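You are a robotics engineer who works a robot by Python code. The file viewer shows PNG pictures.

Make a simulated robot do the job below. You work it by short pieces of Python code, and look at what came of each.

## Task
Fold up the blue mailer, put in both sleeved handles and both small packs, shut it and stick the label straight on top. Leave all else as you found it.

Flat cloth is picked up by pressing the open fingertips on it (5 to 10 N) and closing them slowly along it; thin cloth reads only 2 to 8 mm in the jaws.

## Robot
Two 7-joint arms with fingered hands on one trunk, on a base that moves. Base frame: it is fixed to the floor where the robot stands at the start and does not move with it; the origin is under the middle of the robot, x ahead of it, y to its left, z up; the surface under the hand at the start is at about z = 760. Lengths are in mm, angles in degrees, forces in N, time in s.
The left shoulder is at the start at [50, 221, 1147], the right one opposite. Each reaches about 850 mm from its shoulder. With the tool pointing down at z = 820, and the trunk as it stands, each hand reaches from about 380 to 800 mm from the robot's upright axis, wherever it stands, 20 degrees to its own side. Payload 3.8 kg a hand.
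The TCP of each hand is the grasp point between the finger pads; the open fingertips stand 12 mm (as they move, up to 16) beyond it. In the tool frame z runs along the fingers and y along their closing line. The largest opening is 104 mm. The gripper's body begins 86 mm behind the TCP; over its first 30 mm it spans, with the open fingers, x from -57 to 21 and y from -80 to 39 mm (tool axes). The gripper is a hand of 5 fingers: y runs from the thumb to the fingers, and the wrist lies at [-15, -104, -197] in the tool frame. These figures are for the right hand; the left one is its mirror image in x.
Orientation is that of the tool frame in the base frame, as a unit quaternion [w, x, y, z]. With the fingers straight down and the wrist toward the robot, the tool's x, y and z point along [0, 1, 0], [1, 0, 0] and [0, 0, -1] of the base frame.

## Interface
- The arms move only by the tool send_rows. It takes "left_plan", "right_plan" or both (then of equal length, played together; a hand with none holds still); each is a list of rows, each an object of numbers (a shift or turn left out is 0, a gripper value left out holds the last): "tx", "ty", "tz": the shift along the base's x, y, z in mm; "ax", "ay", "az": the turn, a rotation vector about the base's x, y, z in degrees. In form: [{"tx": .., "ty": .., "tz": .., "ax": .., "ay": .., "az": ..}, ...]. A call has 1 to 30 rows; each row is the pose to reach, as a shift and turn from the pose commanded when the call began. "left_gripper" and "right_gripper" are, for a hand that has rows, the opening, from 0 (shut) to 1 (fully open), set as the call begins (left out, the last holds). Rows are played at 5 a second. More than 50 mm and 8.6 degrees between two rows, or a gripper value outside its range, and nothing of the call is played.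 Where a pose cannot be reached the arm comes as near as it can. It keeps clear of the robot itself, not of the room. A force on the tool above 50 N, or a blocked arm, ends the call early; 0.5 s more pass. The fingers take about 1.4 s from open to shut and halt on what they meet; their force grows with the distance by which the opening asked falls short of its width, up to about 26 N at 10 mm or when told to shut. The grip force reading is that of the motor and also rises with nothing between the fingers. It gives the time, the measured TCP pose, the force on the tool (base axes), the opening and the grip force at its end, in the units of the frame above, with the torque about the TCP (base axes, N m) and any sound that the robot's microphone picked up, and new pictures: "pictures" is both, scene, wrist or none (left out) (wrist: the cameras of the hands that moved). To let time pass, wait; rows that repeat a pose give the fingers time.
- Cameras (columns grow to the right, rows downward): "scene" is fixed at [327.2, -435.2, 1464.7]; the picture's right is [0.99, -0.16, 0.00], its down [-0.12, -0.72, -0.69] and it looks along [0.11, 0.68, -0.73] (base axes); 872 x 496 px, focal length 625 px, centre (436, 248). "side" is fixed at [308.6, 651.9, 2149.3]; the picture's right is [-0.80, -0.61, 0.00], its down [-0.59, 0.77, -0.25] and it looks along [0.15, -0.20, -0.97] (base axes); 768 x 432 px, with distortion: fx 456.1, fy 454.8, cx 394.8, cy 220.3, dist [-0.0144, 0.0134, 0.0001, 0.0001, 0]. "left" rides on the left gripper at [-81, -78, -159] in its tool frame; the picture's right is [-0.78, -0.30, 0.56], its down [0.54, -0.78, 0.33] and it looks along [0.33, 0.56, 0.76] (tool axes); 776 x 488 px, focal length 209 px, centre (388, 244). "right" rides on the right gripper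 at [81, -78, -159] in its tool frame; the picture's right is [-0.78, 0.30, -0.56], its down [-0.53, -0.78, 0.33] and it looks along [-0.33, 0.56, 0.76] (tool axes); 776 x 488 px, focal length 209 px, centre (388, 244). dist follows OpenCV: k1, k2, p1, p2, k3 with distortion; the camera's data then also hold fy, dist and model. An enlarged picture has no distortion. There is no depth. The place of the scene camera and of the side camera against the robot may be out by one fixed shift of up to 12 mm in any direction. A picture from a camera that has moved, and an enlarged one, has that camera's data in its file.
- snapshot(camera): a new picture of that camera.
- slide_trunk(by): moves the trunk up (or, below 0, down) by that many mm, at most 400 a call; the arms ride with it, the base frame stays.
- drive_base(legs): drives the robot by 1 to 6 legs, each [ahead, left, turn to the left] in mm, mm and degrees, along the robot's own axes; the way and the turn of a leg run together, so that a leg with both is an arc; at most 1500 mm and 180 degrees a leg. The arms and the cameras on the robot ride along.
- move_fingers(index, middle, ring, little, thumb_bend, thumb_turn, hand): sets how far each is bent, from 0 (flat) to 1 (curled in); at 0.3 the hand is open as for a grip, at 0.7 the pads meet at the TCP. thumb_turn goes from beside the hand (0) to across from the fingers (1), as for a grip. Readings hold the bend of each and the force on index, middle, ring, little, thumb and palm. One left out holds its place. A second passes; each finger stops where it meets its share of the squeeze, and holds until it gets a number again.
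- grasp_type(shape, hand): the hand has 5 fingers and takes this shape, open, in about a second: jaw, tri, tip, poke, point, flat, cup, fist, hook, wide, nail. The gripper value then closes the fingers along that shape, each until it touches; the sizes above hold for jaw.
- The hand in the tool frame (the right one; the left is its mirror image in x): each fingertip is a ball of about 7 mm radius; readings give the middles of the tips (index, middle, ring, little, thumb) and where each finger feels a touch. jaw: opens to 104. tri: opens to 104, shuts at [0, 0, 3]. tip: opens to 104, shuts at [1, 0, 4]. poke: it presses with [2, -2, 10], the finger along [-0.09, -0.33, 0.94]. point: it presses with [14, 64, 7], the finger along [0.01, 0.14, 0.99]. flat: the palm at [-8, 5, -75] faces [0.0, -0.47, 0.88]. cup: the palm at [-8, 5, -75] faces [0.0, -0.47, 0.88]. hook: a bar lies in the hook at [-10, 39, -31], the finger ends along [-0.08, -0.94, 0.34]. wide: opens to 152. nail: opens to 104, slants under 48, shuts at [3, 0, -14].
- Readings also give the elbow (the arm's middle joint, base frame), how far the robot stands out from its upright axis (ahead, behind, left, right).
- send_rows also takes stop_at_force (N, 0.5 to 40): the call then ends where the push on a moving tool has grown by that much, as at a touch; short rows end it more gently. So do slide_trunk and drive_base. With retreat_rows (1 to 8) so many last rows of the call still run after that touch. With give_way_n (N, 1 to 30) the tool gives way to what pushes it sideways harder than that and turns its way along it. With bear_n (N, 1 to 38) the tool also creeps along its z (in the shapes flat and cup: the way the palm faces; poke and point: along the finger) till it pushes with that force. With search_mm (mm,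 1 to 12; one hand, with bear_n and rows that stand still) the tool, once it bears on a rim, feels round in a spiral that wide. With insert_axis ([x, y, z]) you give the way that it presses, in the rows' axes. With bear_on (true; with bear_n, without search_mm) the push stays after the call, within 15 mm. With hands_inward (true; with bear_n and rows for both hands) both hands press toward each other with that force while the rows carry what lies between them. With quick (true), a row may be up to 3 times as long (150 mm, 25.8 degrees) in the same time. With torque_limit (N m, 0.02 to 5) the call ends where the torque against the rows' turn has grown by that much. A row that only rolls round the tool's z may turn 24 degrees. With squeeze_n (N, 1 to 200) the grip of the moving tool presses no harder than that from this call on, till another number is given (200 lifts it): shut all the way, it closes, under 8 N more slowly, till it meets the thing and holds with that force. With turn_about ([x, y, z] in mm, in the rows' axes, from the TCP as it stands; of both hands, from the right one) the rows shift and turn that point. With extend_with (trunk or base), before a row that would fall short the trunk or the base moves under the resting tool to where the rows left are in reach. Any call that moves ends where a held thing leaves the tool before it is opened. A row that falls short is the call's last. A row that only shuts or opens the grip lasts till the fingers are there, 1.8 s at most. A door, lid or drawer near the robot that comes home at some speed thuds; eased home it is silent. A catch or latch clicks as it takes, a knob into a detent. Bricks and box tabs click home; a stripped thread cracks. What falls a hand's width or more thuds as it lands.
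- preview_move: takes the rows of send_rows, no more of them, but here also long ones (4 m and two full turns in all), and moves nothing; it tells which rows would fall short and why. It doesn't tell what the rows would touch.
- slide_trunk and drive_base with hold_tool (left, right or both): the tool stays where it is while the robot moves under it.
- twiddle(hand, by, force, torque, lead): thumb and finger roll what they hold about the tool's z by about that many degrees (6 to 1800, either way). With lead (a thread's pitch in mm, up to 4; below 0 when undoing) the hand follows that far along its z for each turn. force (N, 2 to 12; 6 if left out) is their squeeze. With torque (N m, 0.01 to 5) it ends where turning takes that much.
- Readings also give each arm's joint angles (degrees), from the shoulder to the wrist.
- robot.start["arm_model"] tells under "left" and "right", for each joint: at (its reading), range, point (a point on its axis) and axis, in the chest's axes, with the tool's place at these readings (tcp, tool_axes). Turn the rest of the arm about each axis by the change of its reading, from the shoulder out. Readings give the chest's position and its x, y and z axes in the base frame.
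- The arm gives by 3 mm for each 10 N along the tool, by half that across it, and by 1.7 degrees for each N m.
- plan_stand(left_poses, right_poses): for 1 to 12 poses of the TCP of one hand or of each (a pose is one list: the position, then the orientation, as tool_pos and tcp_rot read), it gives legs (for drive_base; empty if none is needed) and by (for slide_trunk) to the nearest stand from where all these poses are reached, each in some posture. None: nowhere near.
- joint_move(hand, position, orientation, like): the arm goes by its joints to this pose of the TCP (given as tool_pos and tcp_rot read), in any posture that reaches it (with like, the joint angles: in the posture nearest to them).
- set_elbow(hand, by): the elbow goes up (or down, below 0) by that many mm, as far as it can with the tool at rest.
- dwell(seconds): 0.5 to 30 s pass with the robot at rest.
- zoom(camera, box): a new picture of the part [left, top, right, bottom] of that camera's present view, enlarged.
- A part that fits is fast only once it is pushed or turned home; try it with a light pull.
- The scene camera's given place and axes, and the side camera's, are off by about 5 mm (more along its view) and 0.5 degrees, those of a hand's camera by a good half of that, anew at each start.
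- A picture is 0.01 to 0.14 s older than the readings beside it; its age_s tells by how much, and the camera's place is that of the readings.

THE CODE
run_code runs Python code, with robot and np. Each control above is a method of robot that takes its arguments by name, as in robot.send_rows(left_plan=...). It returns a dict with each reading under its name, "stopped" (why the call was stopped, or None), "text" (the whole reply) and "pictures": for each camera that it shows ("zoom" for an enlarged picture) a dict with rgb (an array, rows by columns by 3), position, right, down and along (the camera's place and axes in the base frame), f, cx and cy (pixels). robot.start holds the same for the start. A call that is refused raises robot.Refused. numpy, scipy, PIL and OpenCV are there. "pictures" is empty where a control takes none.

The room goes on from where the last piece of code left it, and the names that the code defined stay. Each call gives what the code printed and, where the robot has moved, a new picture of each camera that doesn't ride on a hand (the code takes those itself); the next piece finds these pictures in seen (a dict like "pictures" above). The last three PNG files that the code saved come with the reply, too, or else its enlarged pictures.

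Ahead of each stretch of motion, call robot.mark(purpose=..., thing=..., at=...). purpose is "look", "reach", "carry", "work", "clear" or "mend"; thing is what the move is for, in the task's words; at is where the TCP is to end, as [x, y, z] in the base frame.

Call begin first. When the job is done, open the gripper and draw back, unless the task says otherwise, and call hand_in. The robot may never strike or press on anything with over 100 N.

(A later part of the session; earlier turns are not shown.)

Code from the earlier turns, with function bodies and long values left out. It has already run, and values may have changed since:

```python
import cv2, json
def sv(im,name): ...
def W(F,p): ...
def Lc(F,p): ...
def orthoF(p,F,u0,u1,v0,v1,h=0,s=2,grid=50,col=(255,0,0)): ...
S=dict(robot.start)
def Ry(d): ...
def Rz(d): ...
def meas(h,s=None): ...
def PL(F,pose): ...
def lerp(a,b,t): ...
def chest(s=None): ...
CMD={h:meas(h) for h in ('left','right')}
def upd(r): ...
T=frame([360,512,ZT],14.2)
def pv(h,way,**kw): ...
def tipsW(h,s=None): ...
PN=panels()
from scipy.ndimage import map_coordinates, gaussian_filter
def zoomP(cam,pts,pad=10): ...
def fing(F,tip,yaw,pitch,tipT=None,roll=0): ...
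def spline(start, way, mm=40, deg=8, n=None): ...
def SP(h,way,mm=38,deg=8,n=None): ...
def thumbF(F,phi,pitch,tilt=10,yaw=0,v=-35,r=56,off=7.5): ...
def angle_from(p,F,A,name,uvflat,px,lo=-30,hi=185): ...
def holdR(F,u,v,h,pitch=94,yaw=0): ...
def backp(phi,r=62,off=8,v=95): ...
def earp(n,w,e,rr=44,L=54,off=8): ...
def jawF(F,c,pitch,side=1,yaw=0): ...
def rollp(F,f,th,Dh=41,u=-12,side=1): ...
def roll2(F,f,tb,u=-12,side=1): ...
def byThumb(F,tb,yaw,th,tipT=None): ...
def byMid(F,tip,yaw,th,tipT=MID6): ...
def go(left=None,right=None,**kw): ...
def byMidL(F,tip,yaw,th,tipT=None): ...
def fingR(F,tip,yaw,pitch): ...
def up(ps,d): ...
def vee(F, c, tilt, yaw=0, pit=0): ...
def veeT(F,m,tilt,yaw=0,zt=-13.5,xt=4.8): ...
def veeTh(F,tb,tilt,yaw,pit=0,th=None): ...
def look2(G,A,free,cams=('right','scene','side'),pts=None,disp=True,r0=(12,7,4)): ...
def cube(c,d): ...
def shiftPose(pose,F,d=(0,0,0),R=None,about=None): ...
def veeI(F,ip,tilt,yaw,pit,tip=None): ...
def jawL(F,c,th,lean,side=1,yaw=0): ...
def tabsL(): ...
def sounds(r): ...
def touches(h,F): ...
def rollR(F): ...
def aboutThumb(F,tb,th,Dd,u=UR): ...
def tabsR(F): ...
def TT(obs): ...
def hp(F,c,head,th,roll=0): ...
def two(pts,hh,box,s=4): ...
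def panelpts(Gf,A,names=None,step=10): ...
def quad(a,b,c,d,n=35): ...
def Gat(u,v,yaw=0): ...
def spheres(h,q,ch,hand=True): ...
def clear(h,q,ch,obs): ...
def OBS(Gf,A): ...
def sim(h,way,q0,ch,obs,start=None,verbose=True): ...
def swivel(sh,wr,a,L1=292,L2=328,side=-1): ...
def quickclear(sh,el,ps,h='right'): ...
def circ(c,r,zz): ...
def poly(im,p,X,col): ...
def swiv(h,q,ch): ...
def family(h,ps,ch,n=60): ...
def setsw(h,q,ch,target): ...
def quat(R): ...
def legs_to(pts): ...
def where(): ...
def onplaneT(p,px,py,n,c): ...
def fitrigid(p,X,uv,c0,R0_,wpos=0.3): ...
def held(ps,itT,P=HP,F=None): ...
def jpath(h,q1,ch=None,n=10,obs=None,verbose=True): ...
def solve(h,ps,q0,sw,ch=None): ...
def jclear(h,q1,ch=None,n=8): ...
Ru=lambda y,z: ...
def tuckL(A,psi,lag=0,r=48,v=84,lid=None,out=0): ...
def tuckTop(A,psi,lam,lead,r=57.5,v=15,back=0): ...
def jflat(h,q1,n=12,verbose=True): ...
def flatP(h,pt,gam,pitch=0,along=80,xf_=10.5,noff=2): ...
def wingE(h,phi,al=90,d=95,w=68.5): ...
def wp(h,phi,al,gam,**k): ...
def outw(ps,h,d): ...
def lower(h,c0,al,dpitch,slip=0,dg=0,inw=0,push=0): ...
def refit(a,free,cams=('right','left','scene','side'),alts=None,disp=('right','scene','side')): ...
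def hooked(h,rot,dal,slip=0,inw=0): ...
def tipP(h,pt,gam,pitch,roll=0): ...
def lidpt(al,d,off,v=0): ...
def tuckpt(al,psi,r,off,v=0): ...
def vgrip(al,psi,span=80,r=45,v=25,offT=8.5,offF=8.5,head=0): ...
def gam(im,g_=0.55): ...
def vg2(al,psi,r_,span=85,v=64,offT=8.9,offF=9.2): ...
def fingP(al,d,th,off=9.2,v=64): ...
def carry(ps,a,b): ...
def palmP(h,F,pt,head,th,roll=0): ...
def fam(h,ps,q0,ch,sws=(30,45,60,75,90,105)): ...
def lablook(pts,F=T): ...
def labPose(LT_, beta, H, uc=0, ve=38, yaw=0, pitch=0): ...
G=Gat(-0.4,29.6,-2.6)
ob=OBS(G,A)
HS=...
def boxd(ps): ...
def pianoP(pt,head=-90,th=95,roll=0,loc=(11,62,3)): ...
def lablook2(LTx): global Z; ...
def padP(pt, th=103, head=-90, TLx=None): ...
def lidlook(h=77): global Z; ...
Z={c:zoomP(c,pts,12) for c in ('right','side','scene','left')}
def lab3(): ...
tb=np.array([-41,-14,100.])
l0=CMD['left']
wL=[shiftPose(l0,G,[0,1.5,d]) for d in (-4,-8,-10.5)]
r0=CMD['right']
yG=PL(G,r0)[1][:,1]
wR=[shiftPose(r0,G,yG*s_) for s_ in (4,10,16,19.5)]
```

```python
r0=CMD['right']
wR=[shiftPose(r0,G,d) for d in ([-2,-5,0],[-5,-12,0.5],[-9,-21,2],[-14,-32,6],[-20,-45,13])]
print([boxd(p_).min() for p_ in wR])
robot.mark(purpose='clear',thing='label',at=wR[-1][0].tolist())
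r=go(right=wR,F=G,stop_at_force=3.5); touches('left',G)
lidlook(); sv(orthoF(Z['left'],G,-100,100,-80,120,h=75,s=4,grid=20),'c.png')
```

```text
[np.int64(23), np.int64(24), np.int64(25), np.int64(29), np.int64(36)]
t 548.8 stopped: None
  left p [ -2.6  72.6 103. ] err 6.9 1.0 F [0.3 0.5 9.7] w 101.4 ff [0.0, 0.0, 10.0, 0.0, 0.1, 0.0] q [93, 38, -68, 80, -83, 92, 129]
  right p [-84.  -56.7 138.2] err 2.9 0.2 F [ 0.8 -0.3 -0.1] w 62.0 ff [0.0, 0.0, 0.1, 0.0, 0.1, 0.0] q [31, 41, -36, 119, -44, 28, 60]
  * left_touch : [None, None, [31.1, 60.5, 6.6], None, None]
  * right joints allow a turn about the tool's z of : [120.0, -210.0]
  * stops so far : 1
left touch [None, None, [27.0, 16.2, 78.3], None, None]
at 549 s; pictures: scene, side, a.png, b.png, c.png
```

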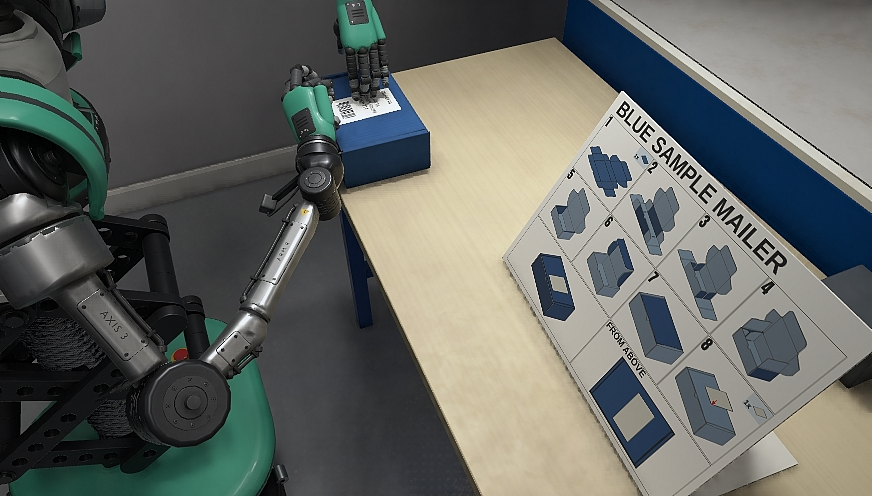

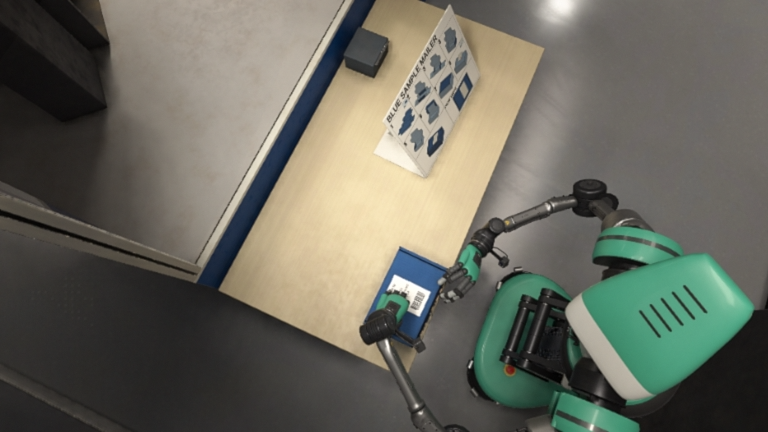

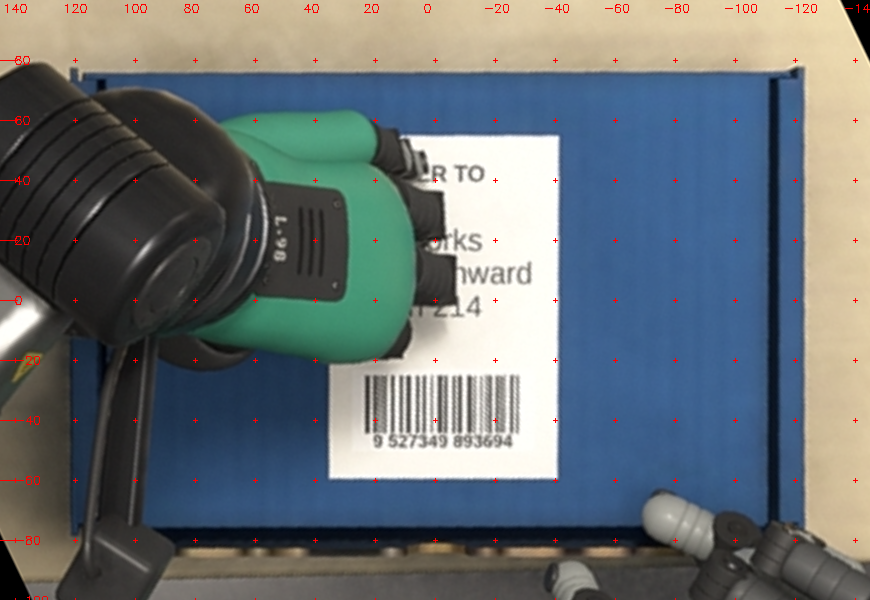

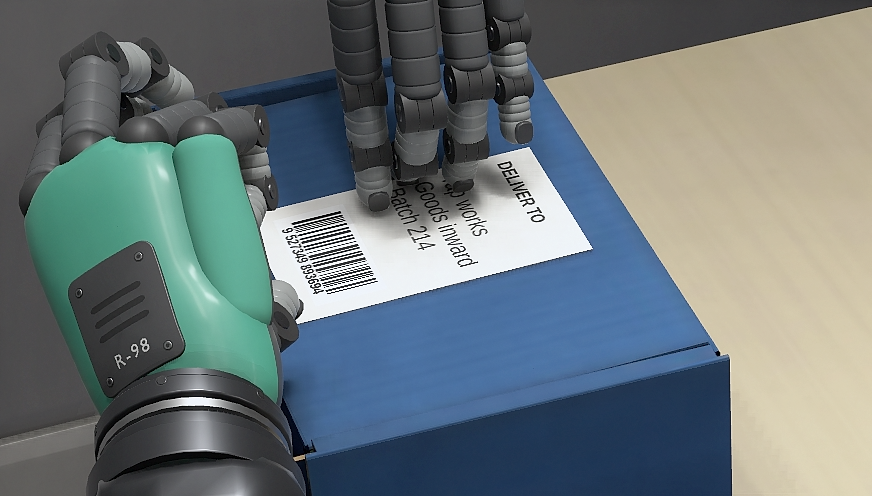

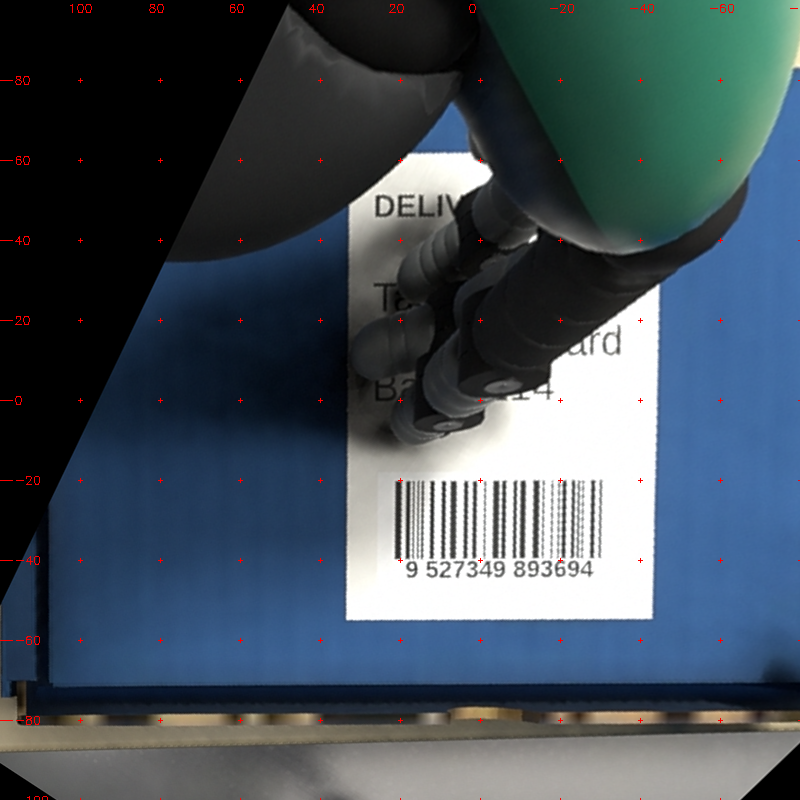

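```python
def labmeas(show=True):
    z=zoomP('side',W(G,np.array([[u_,v_,78] for u_ in(-85,85) for v_ in(-130,130)])),4)
    im=orthoF(z,G,-100,100,-145,145,h=77,s=4,grid=0).astype(float); wh=(im.min(2)>170)&(im[...,2]>0.85*im[...,0])
    def edge_v(us,side):
        out=[]
        for u_ in us:
            row_=im[int((100-u_)*4)][:,0]; vs=145-(np.arange(len(row_))+.5)/4; k=(vs<-20)&(vs>-70) if side<0 else (vs>15)&(vs<60)
            g_=np.gradient(gaussian_filter(row_,1.5))*side; i=np.where(k)[0][g_[k].argmax()]; out.append(vs[i])
        return np.array(out)
    def edge_u(vs_,side,rng):
        out=[]
        for v_ in vs_:
            col=im[:,int((145-v_)*4),0]; us=100-(np.arange(len(col))+.5)/4; k=(us>rng[0])&(us<rng[1])
            g_=np.gradient(gaussian_filter(col,1.5))*side; i=np.where(k)[0][g_[k].argmax()]; out.append(us[i])
        return np.array(out)
    us=np.arange(-50,50,3); e=edge_v(us,-1); print('label right edge v %.1f yaw %.2f'%(np.median(e),np.degrees(np.arctan(np.polyfit(us,e,1)[0]))),'near u',np.median(edge_u(np.arange(-35,-25),-1,(-72,-53))))
    vs_=np.arange(-105,20,3); e=edge_u(vs_,-1,(68,95)); print('box back edge u %.1f yaw %.2f'%(np.median(e),-np.degrees(np.arctan(np.polyfit(vs_,e,1)[0]))))
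    if show: sv(orthoF(z,G,-100,100,-145,145,h=77,s=3,grid=20),'a.png')
labmeas(False)
l0=CMD['left']; pc=np.array([6.5,17,78.])
l1=shiftPose(l0,G,[0,0,0],Ry(-2.3),pc)
wL=[lerp(l0,shiftPose(l1,G,[2,12,0]),k) for k in (0.33,0.67,1)]
robot.mark(purpose='work',thing='label',at=wL[-1][0].tolist())
r=go(left=wL,F=G); print(Lc(G,tipsW('left')).round(1).tolist()); touches('left',G)
labmeas()
```

```text
label right edge v -41.1 yaw -0.22 near u -59.625
box back edge u 75.9 yaw 0.11
t 549.9 stopped: None
  left p [ -3.  83. 102.] err 6.3 0.9 F [-0.7 -2.9  8.8] w 101.5 ff [1.2, 3.0, 4.9, 0.1, 0.1, 0.1] q [93, 40, -68, 82, -84, 91, 128]
  right p [-83.7 -57.2 138.2] err 3.3 0.2 F [ 0.3  0.4 -0.3] w 62.0 ff [0.1, 0.1, 0.0, 0.1, 0.1, 0.1] q [31, 41, -36, 119, -44, 28, 61]
  * left_touch : [[-6.9, 61.8, 8.3], [12.4, 48.1, 11.4], [30.6, 64.5, 5.8], None, None]
  * left joints allow a turn about the tool's z of : [310.0, -40.0]
  * stops so far : 1
[[-9.2, 29.1, 83.0], [5.3, 37.6, 83.7], [24.0, 24.9, 85.4], [45.1, 20.6, 103.6], [-2.5, 141.2, 116.9]]
left touch [[-10.6, 26.0, 76.9], [8.8, 39.9, 77.4], [26.9, 22.6, 77.9], None, None]
label right edge v -41.1 yaw -0.21 near u -59.625
box back edge u 75.9 yaw 0.12
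at 550 s; pictures: scene, side, a.png
```

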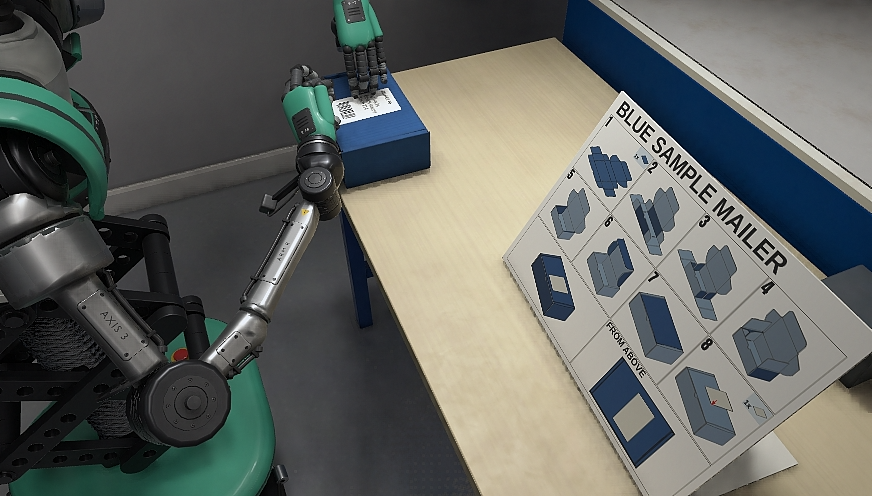

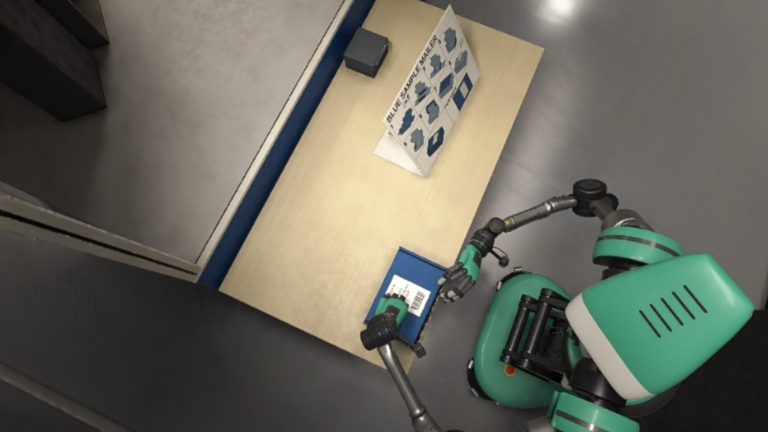

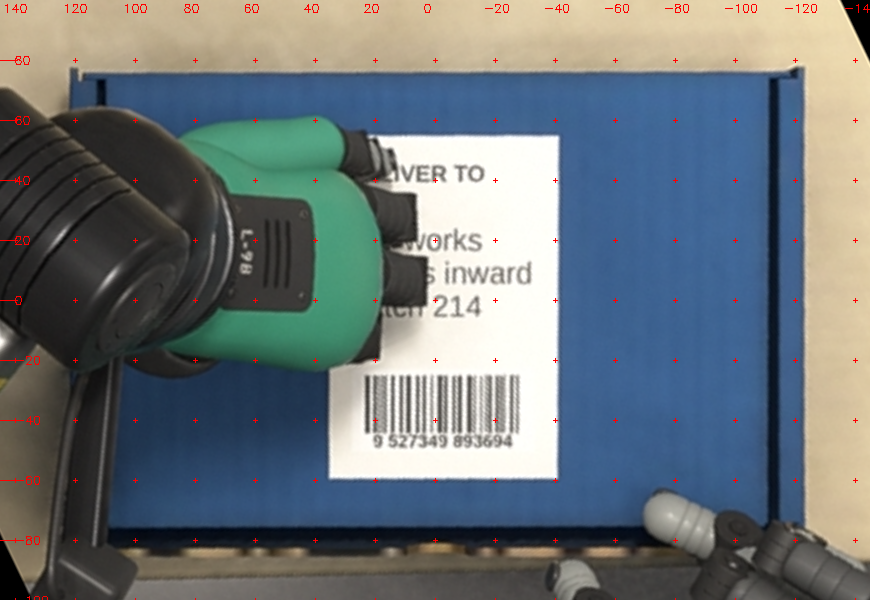

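```python
z=zoomP('right',W(G,np.array([[u_,v_,h_] for u_ in(-90,-60) for v_ in(-125,125) for h_ in (0,85)])),4); sv(gam(z['rgb'],0.6),'a.png')
z=zoomP('left',W(G,np.array([[u_,v_,h_] for u_ in(-90,-50) for v_ in(90,125) for h_ in (40,85)])),6); sv(gam(z['rgb'],0.6),'b.png')
z=zoomP('scene',W(G,np.array([[u_,v_,h_] for u_ in(-90,80) for v_ in(-125,-100) for h_ in (0,85)])),3); sv(gam(z['rgb'],0.6),'c.png')
print({k:PN[k] for k in ('front','eFR','outR','topR','inR','tuck')})
```

```text
{'front': ('floor', (-76.5, 0), (0, 1), [(-76.5, -117.6), (-76.5, 117.6), (-153, 117.6), (-153, -117.6)]), 'eFR': ('front', (0, -117.6), (-1, 0), [(-80, -117.6), (-80, -189.5), (-135.5, -189.5), (-148, -164), (-151, -117.6)]), 'outR': ('floor', (0, -121), (-1, 0), [(-77.5, -121), (-77.5, -197.5), (77.5, -197.5), (77.5, -121)]), 'topR': ('outR', (0, -197.5), (-1, 0), [(-73, -197.5), (-73, -204), (73, -204), (73, -197.5)]), 'inR': ('topR', (0, -204), (-1, 0), [(-73, -204), (-70.7, -279.4), (70.7, -279.4), (73, -204)]), 'tuck': ('lid', (303.5, 0), (0, -1), [(303.5, -104.5), (303.5, 104.5), (355, 104.5), (369, 99), (375, 85), (375, -85), (369, -99), (355, -104.5)])}
at 550 s; pictures: a.png, b.png, c.png
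```

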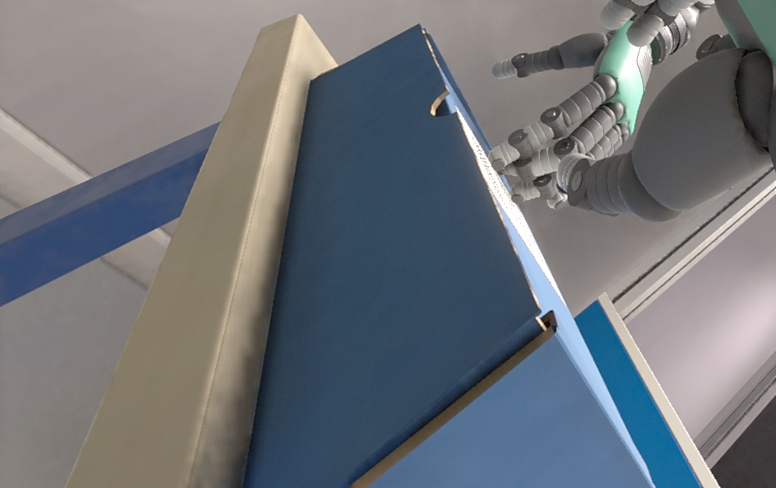

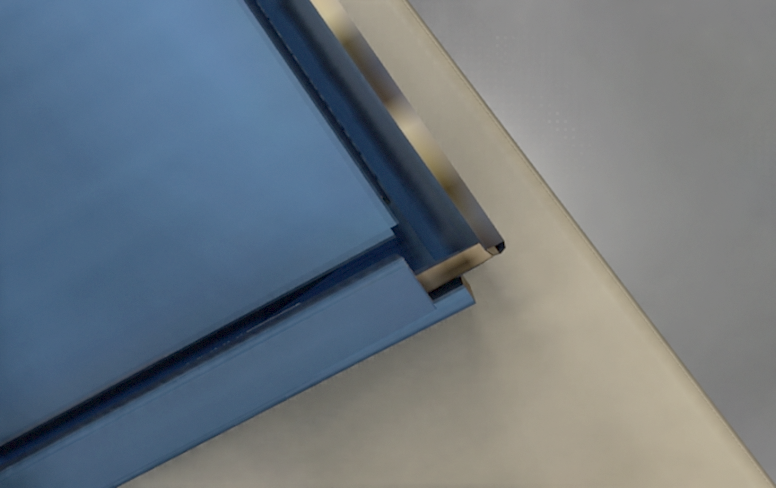

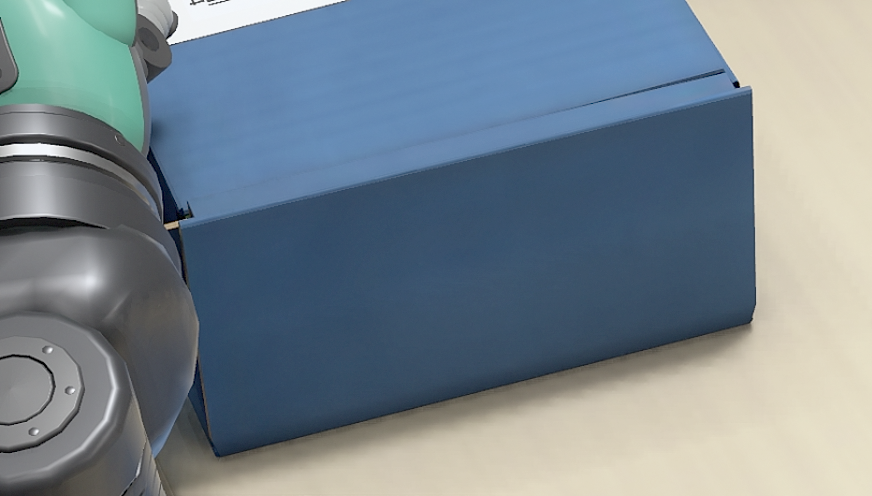

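```python
TR=np.array(S['right_fingertips']); HS[0]=(tuple(TR[4]),7.5); HS[1]=((2,-41,-17),10.5); HS[2]=((0,-44,-52),13.5); HS[3]=((7,-34,-72),18.5)
r0=meas('right'); tb=Lc(G,tipsW('right')[4]); print(tb)
wR=[shiftPose(r0,G,np.array(t_)-tb) for t_ in ([-92,-78,101],[-104,-62,85],[-102,-45,67])]
sR=spline(CMD['right'],wR,6,6,n=14); sR+=[sR[-1]]*14
print([int(boxd(p_).min()) for p_ in sR[:14]])
l0=CMD['left']; c=Lc(G,tipsW('left')[[0,2]].mean(0)); c=np.array([7.4,27.])
pts=[(-2,-33),(31,-33),(31,22),(-36,22),(-36,-33)]
seg=np.vstack([c,pts]); d_=np.r_[0,np.cumsum(np.linalg.norm(np.diff(seg,axis=0),axis=1))]
P=[]
for a_,b_ in zip(seg,seg[1:]):
    n_=int(round(np.linalg.norm(b_-a_)/9.8)); P+=[a_+(b_-a_)*(i+1)/n_ for i in range(n_)]
print(len(P))
sL=[shiftPose(l0,G,[q_[0]-c[0],q_[1]-c[1],-1.2+(q_[0]-c[0])*0.048]) for q_ in P]
sR=(sR+[sR[-1]]*5)[:len(sL)]
qs=sim('right',[sR[7],sR[-1]],S['right_joint angles'],chest(),ob)
pv('right',sR); pv('left',sL)
```

```text
[-68.59382238 -75.86908773 107.65401398]
[22, 21, 19, 18, 17, 17, 17, 17, 17, 16, 15, 15, 14, 14]
28
[ 24  42 -36 123 -45  26  57] err 0/0 elb [-416 -459   71] {'box': (64, 'hb')}
[ 24  37 -39 119 -47  26  54] err 0/0 elb [-414 -439   56] {'box': (46, 'hb')}
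every row is in reach
every row is in reach
at 550 s; pictures: scene, side
```

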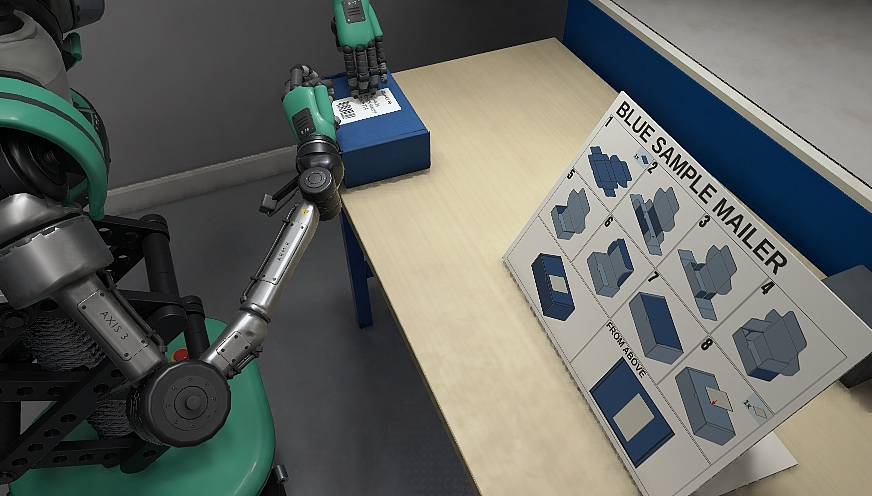

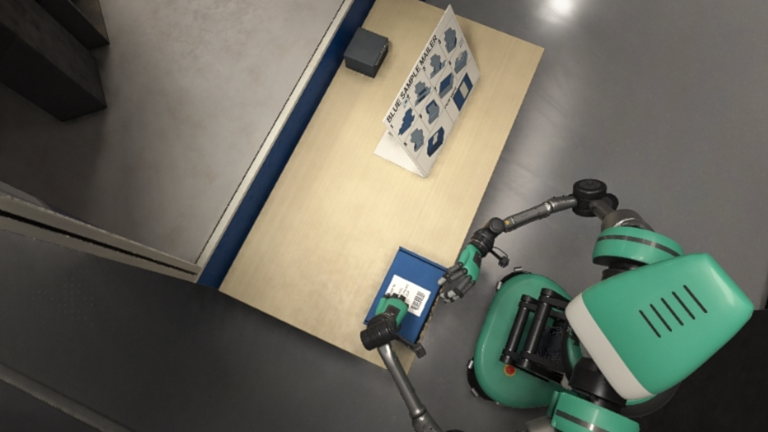

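```python
robot.mark(purpose='work',thing='label',at=sL[-1][0].tolist())
r=go(left=sL[:15],right=sR[:15],F=G); touches('left',G)
if not r['stopped'] and 5<S['left_force'][2]<22:
    r=go(left=sL[15:],F=G); touches('left',G)
print(Lc(G,tipsW('right')).round(1).tolist())
labmeas()
```

```text
t 553.4 stopped: None
  left p [ 20.6  75.4 101.9] err 7.3 0.7 F [-0.9 -4.1  9.6] w 97.1 ff [0.5, 9.4, 0.1, 0.1, 0.0, 0.0] q [94, 36, -68, 75, -85, 91, 126]
  right p [-118.7  -27.1   97.4] err 1.8 0.0 F [-0.3  0.1  0.3] w 62.0 ff [0.0, 0.1, 0.1, 0.0, 0.0, 0.0] q [25, 37, -40, 119, -46, 26, 53]
  * left_touch : [[-5.7, 53.9, 10.5], [13.6, 50.2, 10.6], None, None, None]
  * left joints allow a turn about the tool's z of : [50.0, -40.0]
  * right joints allow a turn about the tool's z of : [90.0, -250.0]
  * stops so far : 1
left touch [[14.4, 26.6, 76.8], [33.7, 30.2, 77.4], None, None, None]
t 556.5 stopped: None
  left p [-45.1  21.9  99.4] err 7.3 1.0 F [-0.5  3.2 13.3] w 106.0 ff [0.8, 1.1, 11.0, 0.1, 0.1, 0.0] q [91, 40, -68, 95, -85, 88, 141]
  right p [-118.8  -26.9   97.4] err 1.8 0.0 F [-0.1  0.   0.2] w 62.0 ff [0.1, 0.0, 0.0, 0.1, 0.0, 0.0] q [25, 37, -40, 119, -46, 26, 53]
  * left_touch : [[-6.8, 63.0, 7.4], [13.1, 45.7, 12.3], [28.7, 64.0, 5.5], None, None]
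  * left joints allow a turn about the tool's z of : [320.0, -30.0]
  * stops so far : 1
left touch [[-52.3, -36.6, 75.0], [-32.4, -18.6, 74.7], [-16.8, -38.1, 75.9], None, None]
[[-135.8, -0.3, 120.4], [-121.7, -6.4, 131.0], [-126.2, -82.6, 123.5], [-120.2, -91.0, 130.9], [-103.7, -45.5, 66.9]]
label right edge v -41.4 yaw 3.14 near u -70.125
box back edge u 75.9 yaw 0.11
at 556 s; pictures: scene, side, a.png
```

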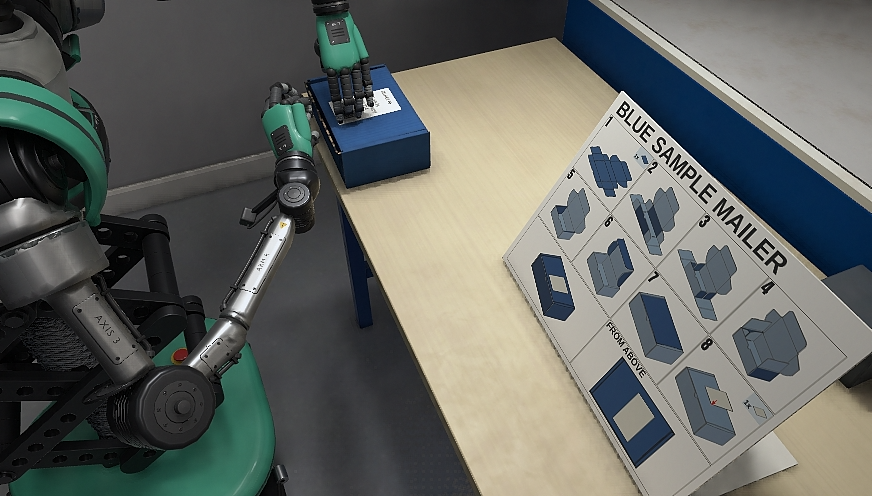

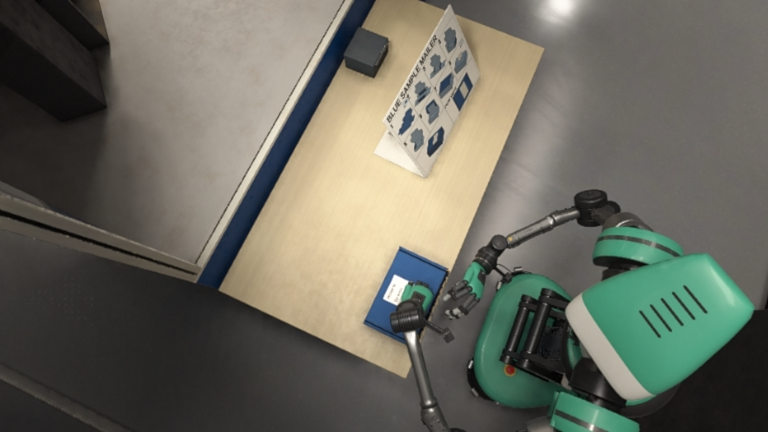

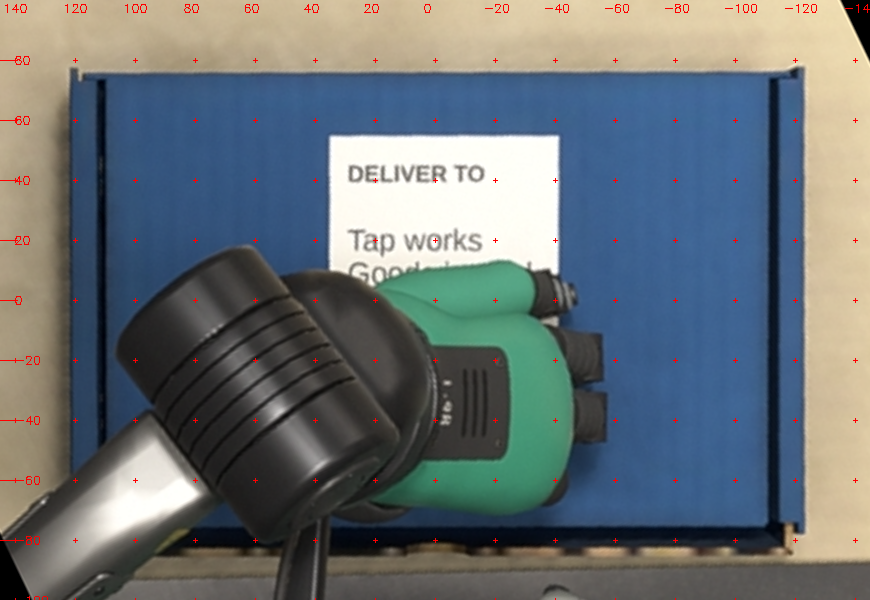

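```python
r0=CMD['right']
wR=[shiftPose(r0,G,[d,0,0]) for d in (6,11,15,18,20.5)]
robot.mark(purpose='work',thing='blue mailer front wall',at=wR[-1][0].tolist())
r=go(right=wR,F=G,stop_at_force=7); touches('right',G); print(Lc(G,tipsW('right')[4]).round(1))
labmeas()
z=zoomP('left',W(G,np.array([[u_,v_,h_] for u_ in(-90,-50) for v_ in(90,125) for h_ in (40,85)])),6); sv(gam(z['rgb'],0.6),'b.png')
```

```text
t 558.0 stopped: None
  left p [-46.6  19.7  98.9] err 7.9 1.1 F [-0.2 -2.3 11.6] w 102.7 ff [9.6, 2.3, 0.0, 0.1, 0.1, 0.0] q [91, 40, -68, 95, -85, 88, 141]
  right p [-98.5 -27.7  97.7] err 2.3 0.3 F [-4.8 -1.7 -0.2] w 61.4 ff [0.1, 0.0, 0.0, 0.0, 5.5, 0.0] q [28, 36, -40, 116, -46, 27, 54]
  * left_touch : [[-4.9, 64.3, 6.9], [13.3, 47.5, 11.4], None, None, None]
  * right_touch : [None, None, None, None, [-3.0, -41.3, 11.8]]
  * right joints allow a turn about the tool's z of : [90.0, -240.0]
  * stops so far : 1
right touch [None, None, None, None, [-76.7, -41.2, 63.1]]
[-86.4 -44.4  65.7]
label right edge v -41.1 yaw 4.54 near u -70.75
box back edge u 76.1 yaw 0.12
at 558 s; pictures: scene, side, a.png, b.png
```

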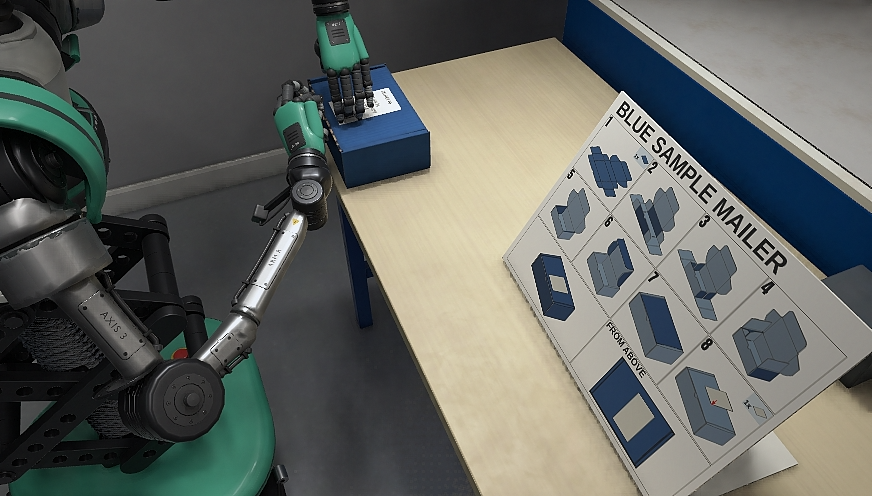

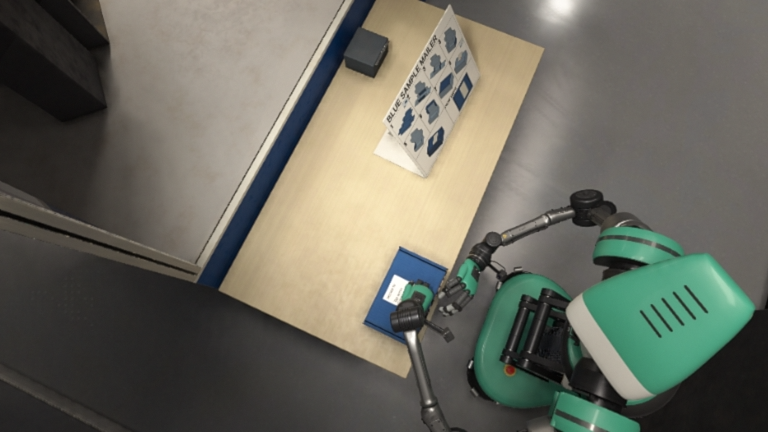

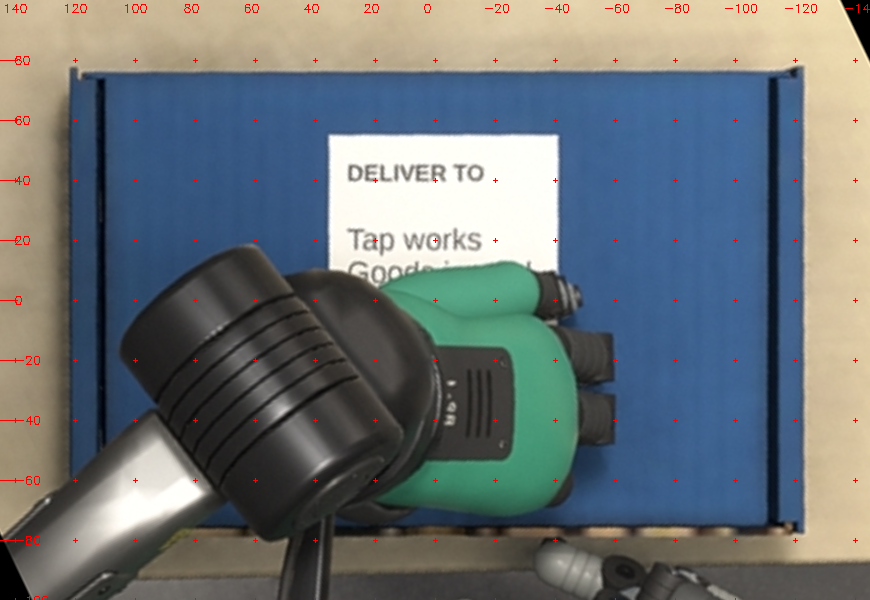

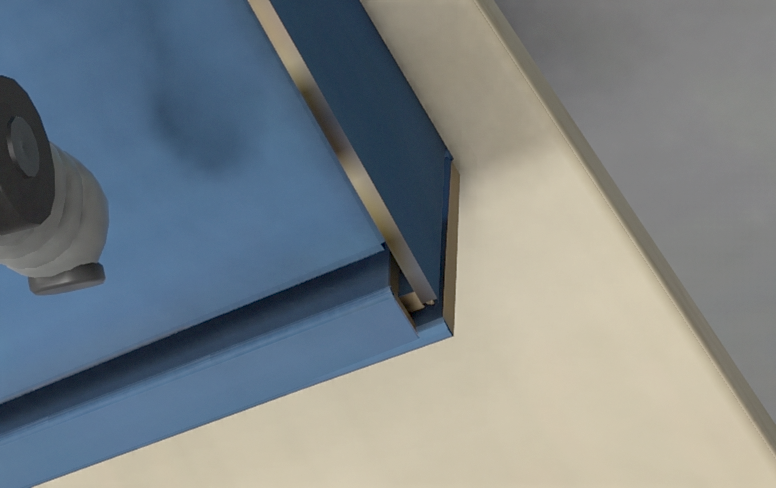

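```python
l0=CMD['left']; pc=np.array([-35,-33,75.])
l1=shiftPose(l0,G,[0,0,0],Ry(-0.6),pc)
sL=[shiftPose(lerp(l0,l1,min(1,(i+1)/2)),G,[0,9.5*(i+1),0]) for i in range(6)]
robot.mark(purpose='work',thing='label',at=sL[-1][0].tolist())
r=go(left=sL,F=G); touches('left',G)
l0=CMD['left']; r0=CMD['right']
wL=[shiftPose(l0,G,[0,2,25]),shiftPose(l0,G,[-10,60,90]),shiftPose(l0,G,[-40,170,130])]
wR=[shiftPose(r0,G,[-22,0,2]),shiftPose(r0,G,[-45,-35,35]),shiftPose(r0,G,[-50,-120,95])]
sL=spline(CMD['left'],wL,28,6,n=10); sR=spline(CMD['right'],wR,20,6,n=10)
print([PL(G,p_)[0].round().tolist() for p_ in sR[:3]],[PL(G,p_)[0].round().tolist() for p_ in sL[:3]])
ql=sim('left',sL[4::5],S['left_joint angles'],chest(),ob); qs=sim('right',sR[4::5],S['right_joint angles'],chest(),ob)
pv('left',sL); pv('right',sR)
```

```text
t 559.7 stopped: None
  left p [-45.3  75.6 100.6] err 10.0 1.7 F [ 1.9 -7.  13.2] w 100.0 ff [0.1, 19.2, 0.1, 0.1, 0.1, 0.0] q [91, 48, -68, 96, -82, 88, 134]
  right p [-96.4 -27.   98. ] err 0.8 0.5 F [-2.9  0.8 -0.7] w 63.5 ff [0.0, 0.1, 0.1, 0.0, 3.3, 0.0] q [28, 36, -40, 115, -46, 27, 54]
  * left_touch : [None, [15.0, 65.4, 6.4], None, None, None]
  * right_touch : [None, None, None, None, [-7.4, -43.3, 11.2]]
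  * left joints allow a turn about the tool's z of : [310.0, -30.0]
  * stops so far : 1
left touch [None, [-30.3, 14.2, 77.0], None, None, None]
[[-116.0, -26.0, 99.0], [-126.0, -32.0, 105.0], [-135.0, -44.0, 117.0]] [[-46.0, 83.0, 116.0], [-47.0, 91.0, 136.0], [-49.0, 106.0, 155.0]]
[107  55 -75  93 -71  95 129] err 0/0 elb [-296  388  307] {}
[116  67 -81  90 -66 103 117] err 0/0 elb [-349  422  326] {}
[ 19  48 -31 131 -42  24  57] err 0/0 elb [-438 -486   88] {'box': (66, 'hb')}
[  6  58  -7 137 -29  31  59] err 0/0 elb [-474 -526  133] {}
every row is in reach
every row is in reach
at 560 s; pictures: scene, side
```

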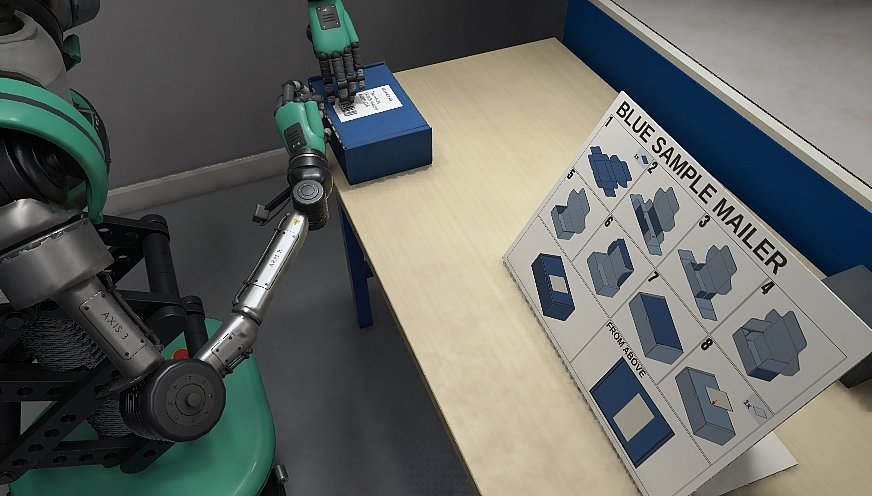

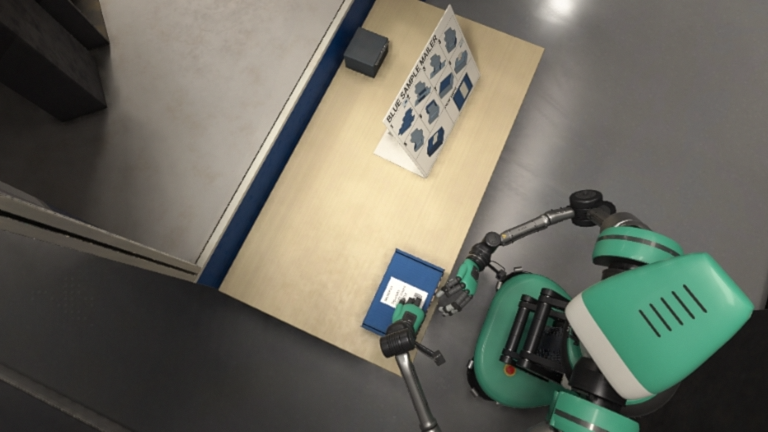

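```python
robot.mark(purpose='clear',thing='blue mailer',at=sR[-1][0].tolist())
r=go(left=sL,right=sR,right_gripper=1.0,F=G); where()
z=zoomP('side',W(G,np.array([[u_,v_,78] for u_ in(-95,95) for v_ in(-130,150)])),4)
sv(orthoF(z,G,-105,105,-135,160,h=77,s=3,grid=20),'a.png')
z2=zoomP('scene',W(G,np.array([[u_,v_,h_] for u_ in(-90,90) for v_ in(-125,140) for h_ in (0,90)])),5); sv(gam(z2['rgb'],0.75),'b.png')
z3=zoomP('left',W(G,np.array([[u_,v_,h_] for u_ in(-90,90) for v_ in(-115,140) for h_ in (0,80)])),5); sv(gam(z3['rgb'],0.75),'c.png')
```

```text
t 562.2 stopped: None
  left p [-85.4 251.5 223.8] err 1.5 0.5 F [-0.2  0.7  0.5] w 100.0 ff [0.1, 0.1, 0.0, 0.1, 0.1, 0.1] q [100, 64, -59, 90, -73, 109, 120]
  right p [-143.3 -146.9  189.8] err 4.3 0.1 F [0.3 0.8 0.6] w 101.0 ff [0.0, 0.0, 0.1, 0.0, 0.0, 0.0] q [5, 58, -7, 136, -29, 32, 59]
  * left joints allow a turn about the tool's z of : [70.0, -50.0]
  * right joints allow a turn about the tool's z of : [30.0, -130.0]
  * stops so far : 1
base T [-563.   -56.5] 0.7 elbows [([-336, 419, 295], 70), ([-475, -519, 130], 62)]
at 562 s; pictures: scene, side, a.png, b.png, c.png
```

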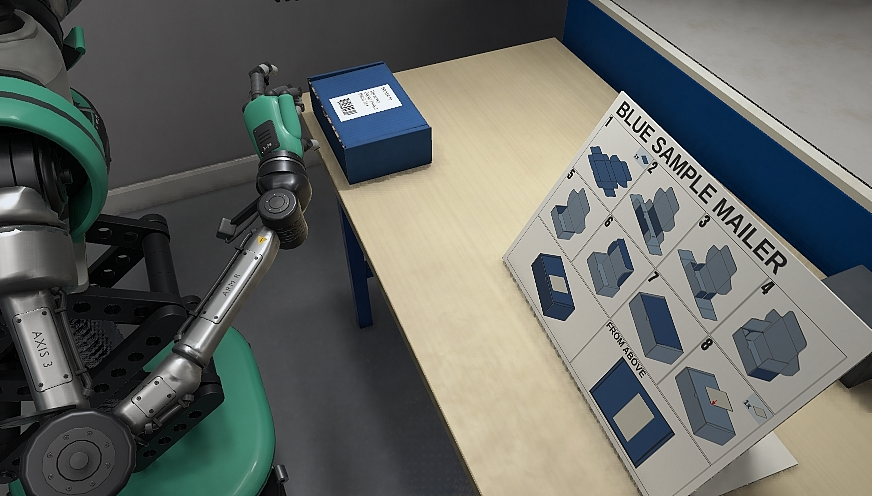

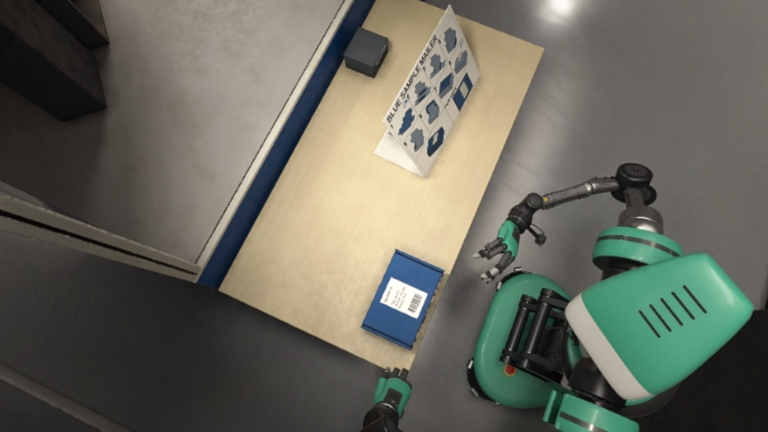

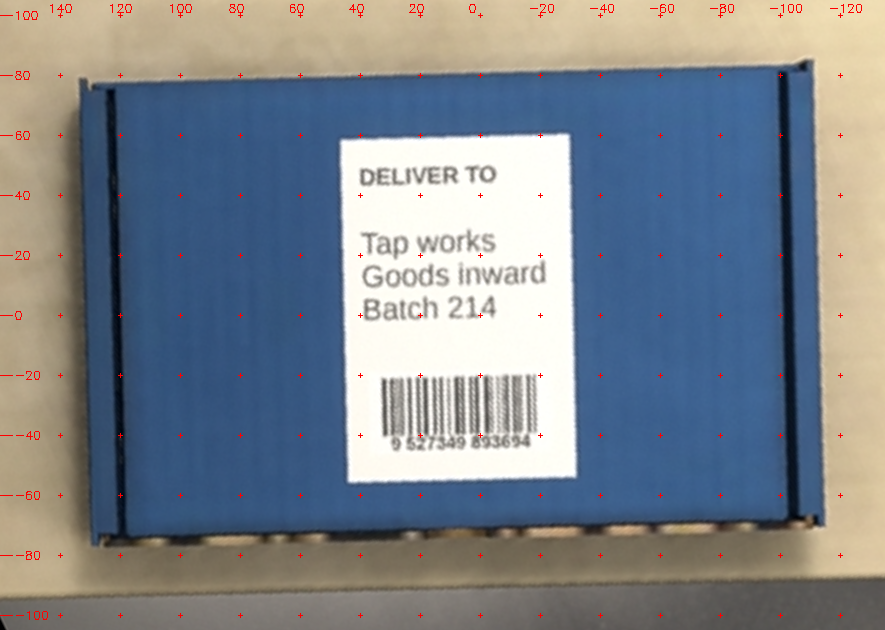

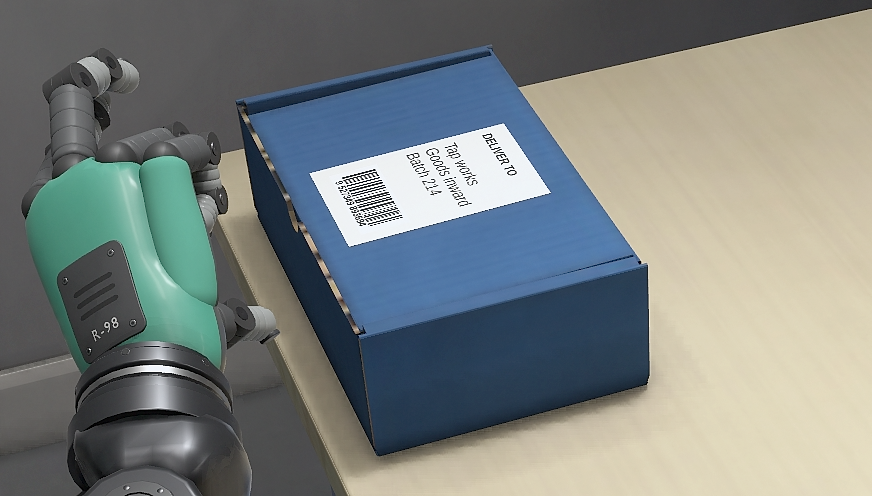

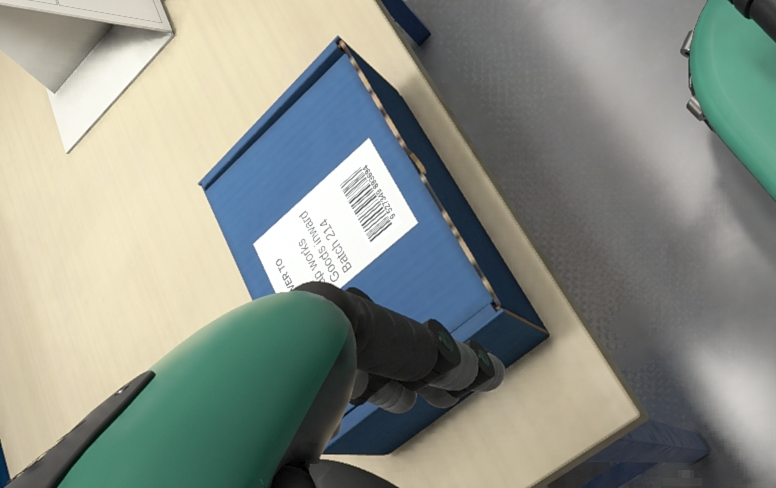

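```python
r=upd(robot.dwell(seconds=4))
G=Gat(*Lc(T,W(G,[4.3,10.3,0]))[:2],-2.6+1.5)
z=zoomP('side',W(G,np.array([[u_,v_,78] for u_ in(-85,85) for v_ in(-130,130)])),4)
labmeas()
im=orthoF(z,G,-100,100,-145,145,h=77,s=4,grid=0); m=(im.min(2)>150).astype('u1'); m[:100]=0; m[-130:]=0; m[:,:300]=0; m[:,-300:]=0
cn=max(cv2.findContours(m,cv2.RETR_EXTERNAL,cv2.CHAIN_APPROX_NONE)[0],key=cv2.contourArea); (cx,cy),(w_,h_),an=cv2.minAreaRect(cn); print('label centre u,v',round(100-cy/4,1),round(145-cx/4,1),'size',round(w_/4,1),round(h_/4,1),'angle',round(an,2))
z2=zoomP('scene',W(G,np.array([[u_,v_,h_] for u_ in(-90,90) for v_ in(-125,125) for h_ in (0,90)])),5); sv(gam(z2['rgb'],0.75),'b.png')
s0=robot.start['pictures']['side']['rgb']; s1=robot.snapshot(camera='side')['pictures']['side']['rgb']
sv(cv2.resize(np.hstack([s0[0:400,200:560],s1[0:400,200:560]]),None,fx=1.5,fy=1.5,interpolation=cv2.INTER_CUBIC),'c.png')
```

```text
label right edge v -41.1 yaw -0.30 near u -59.375
box back edge u 76.1 yaw -0.01
label centre u,v -2.0 -3.0 size 76.7 114.7 angle 0.16
at 566 s; pictures: scene, side, a.png, b.png, c.png
```

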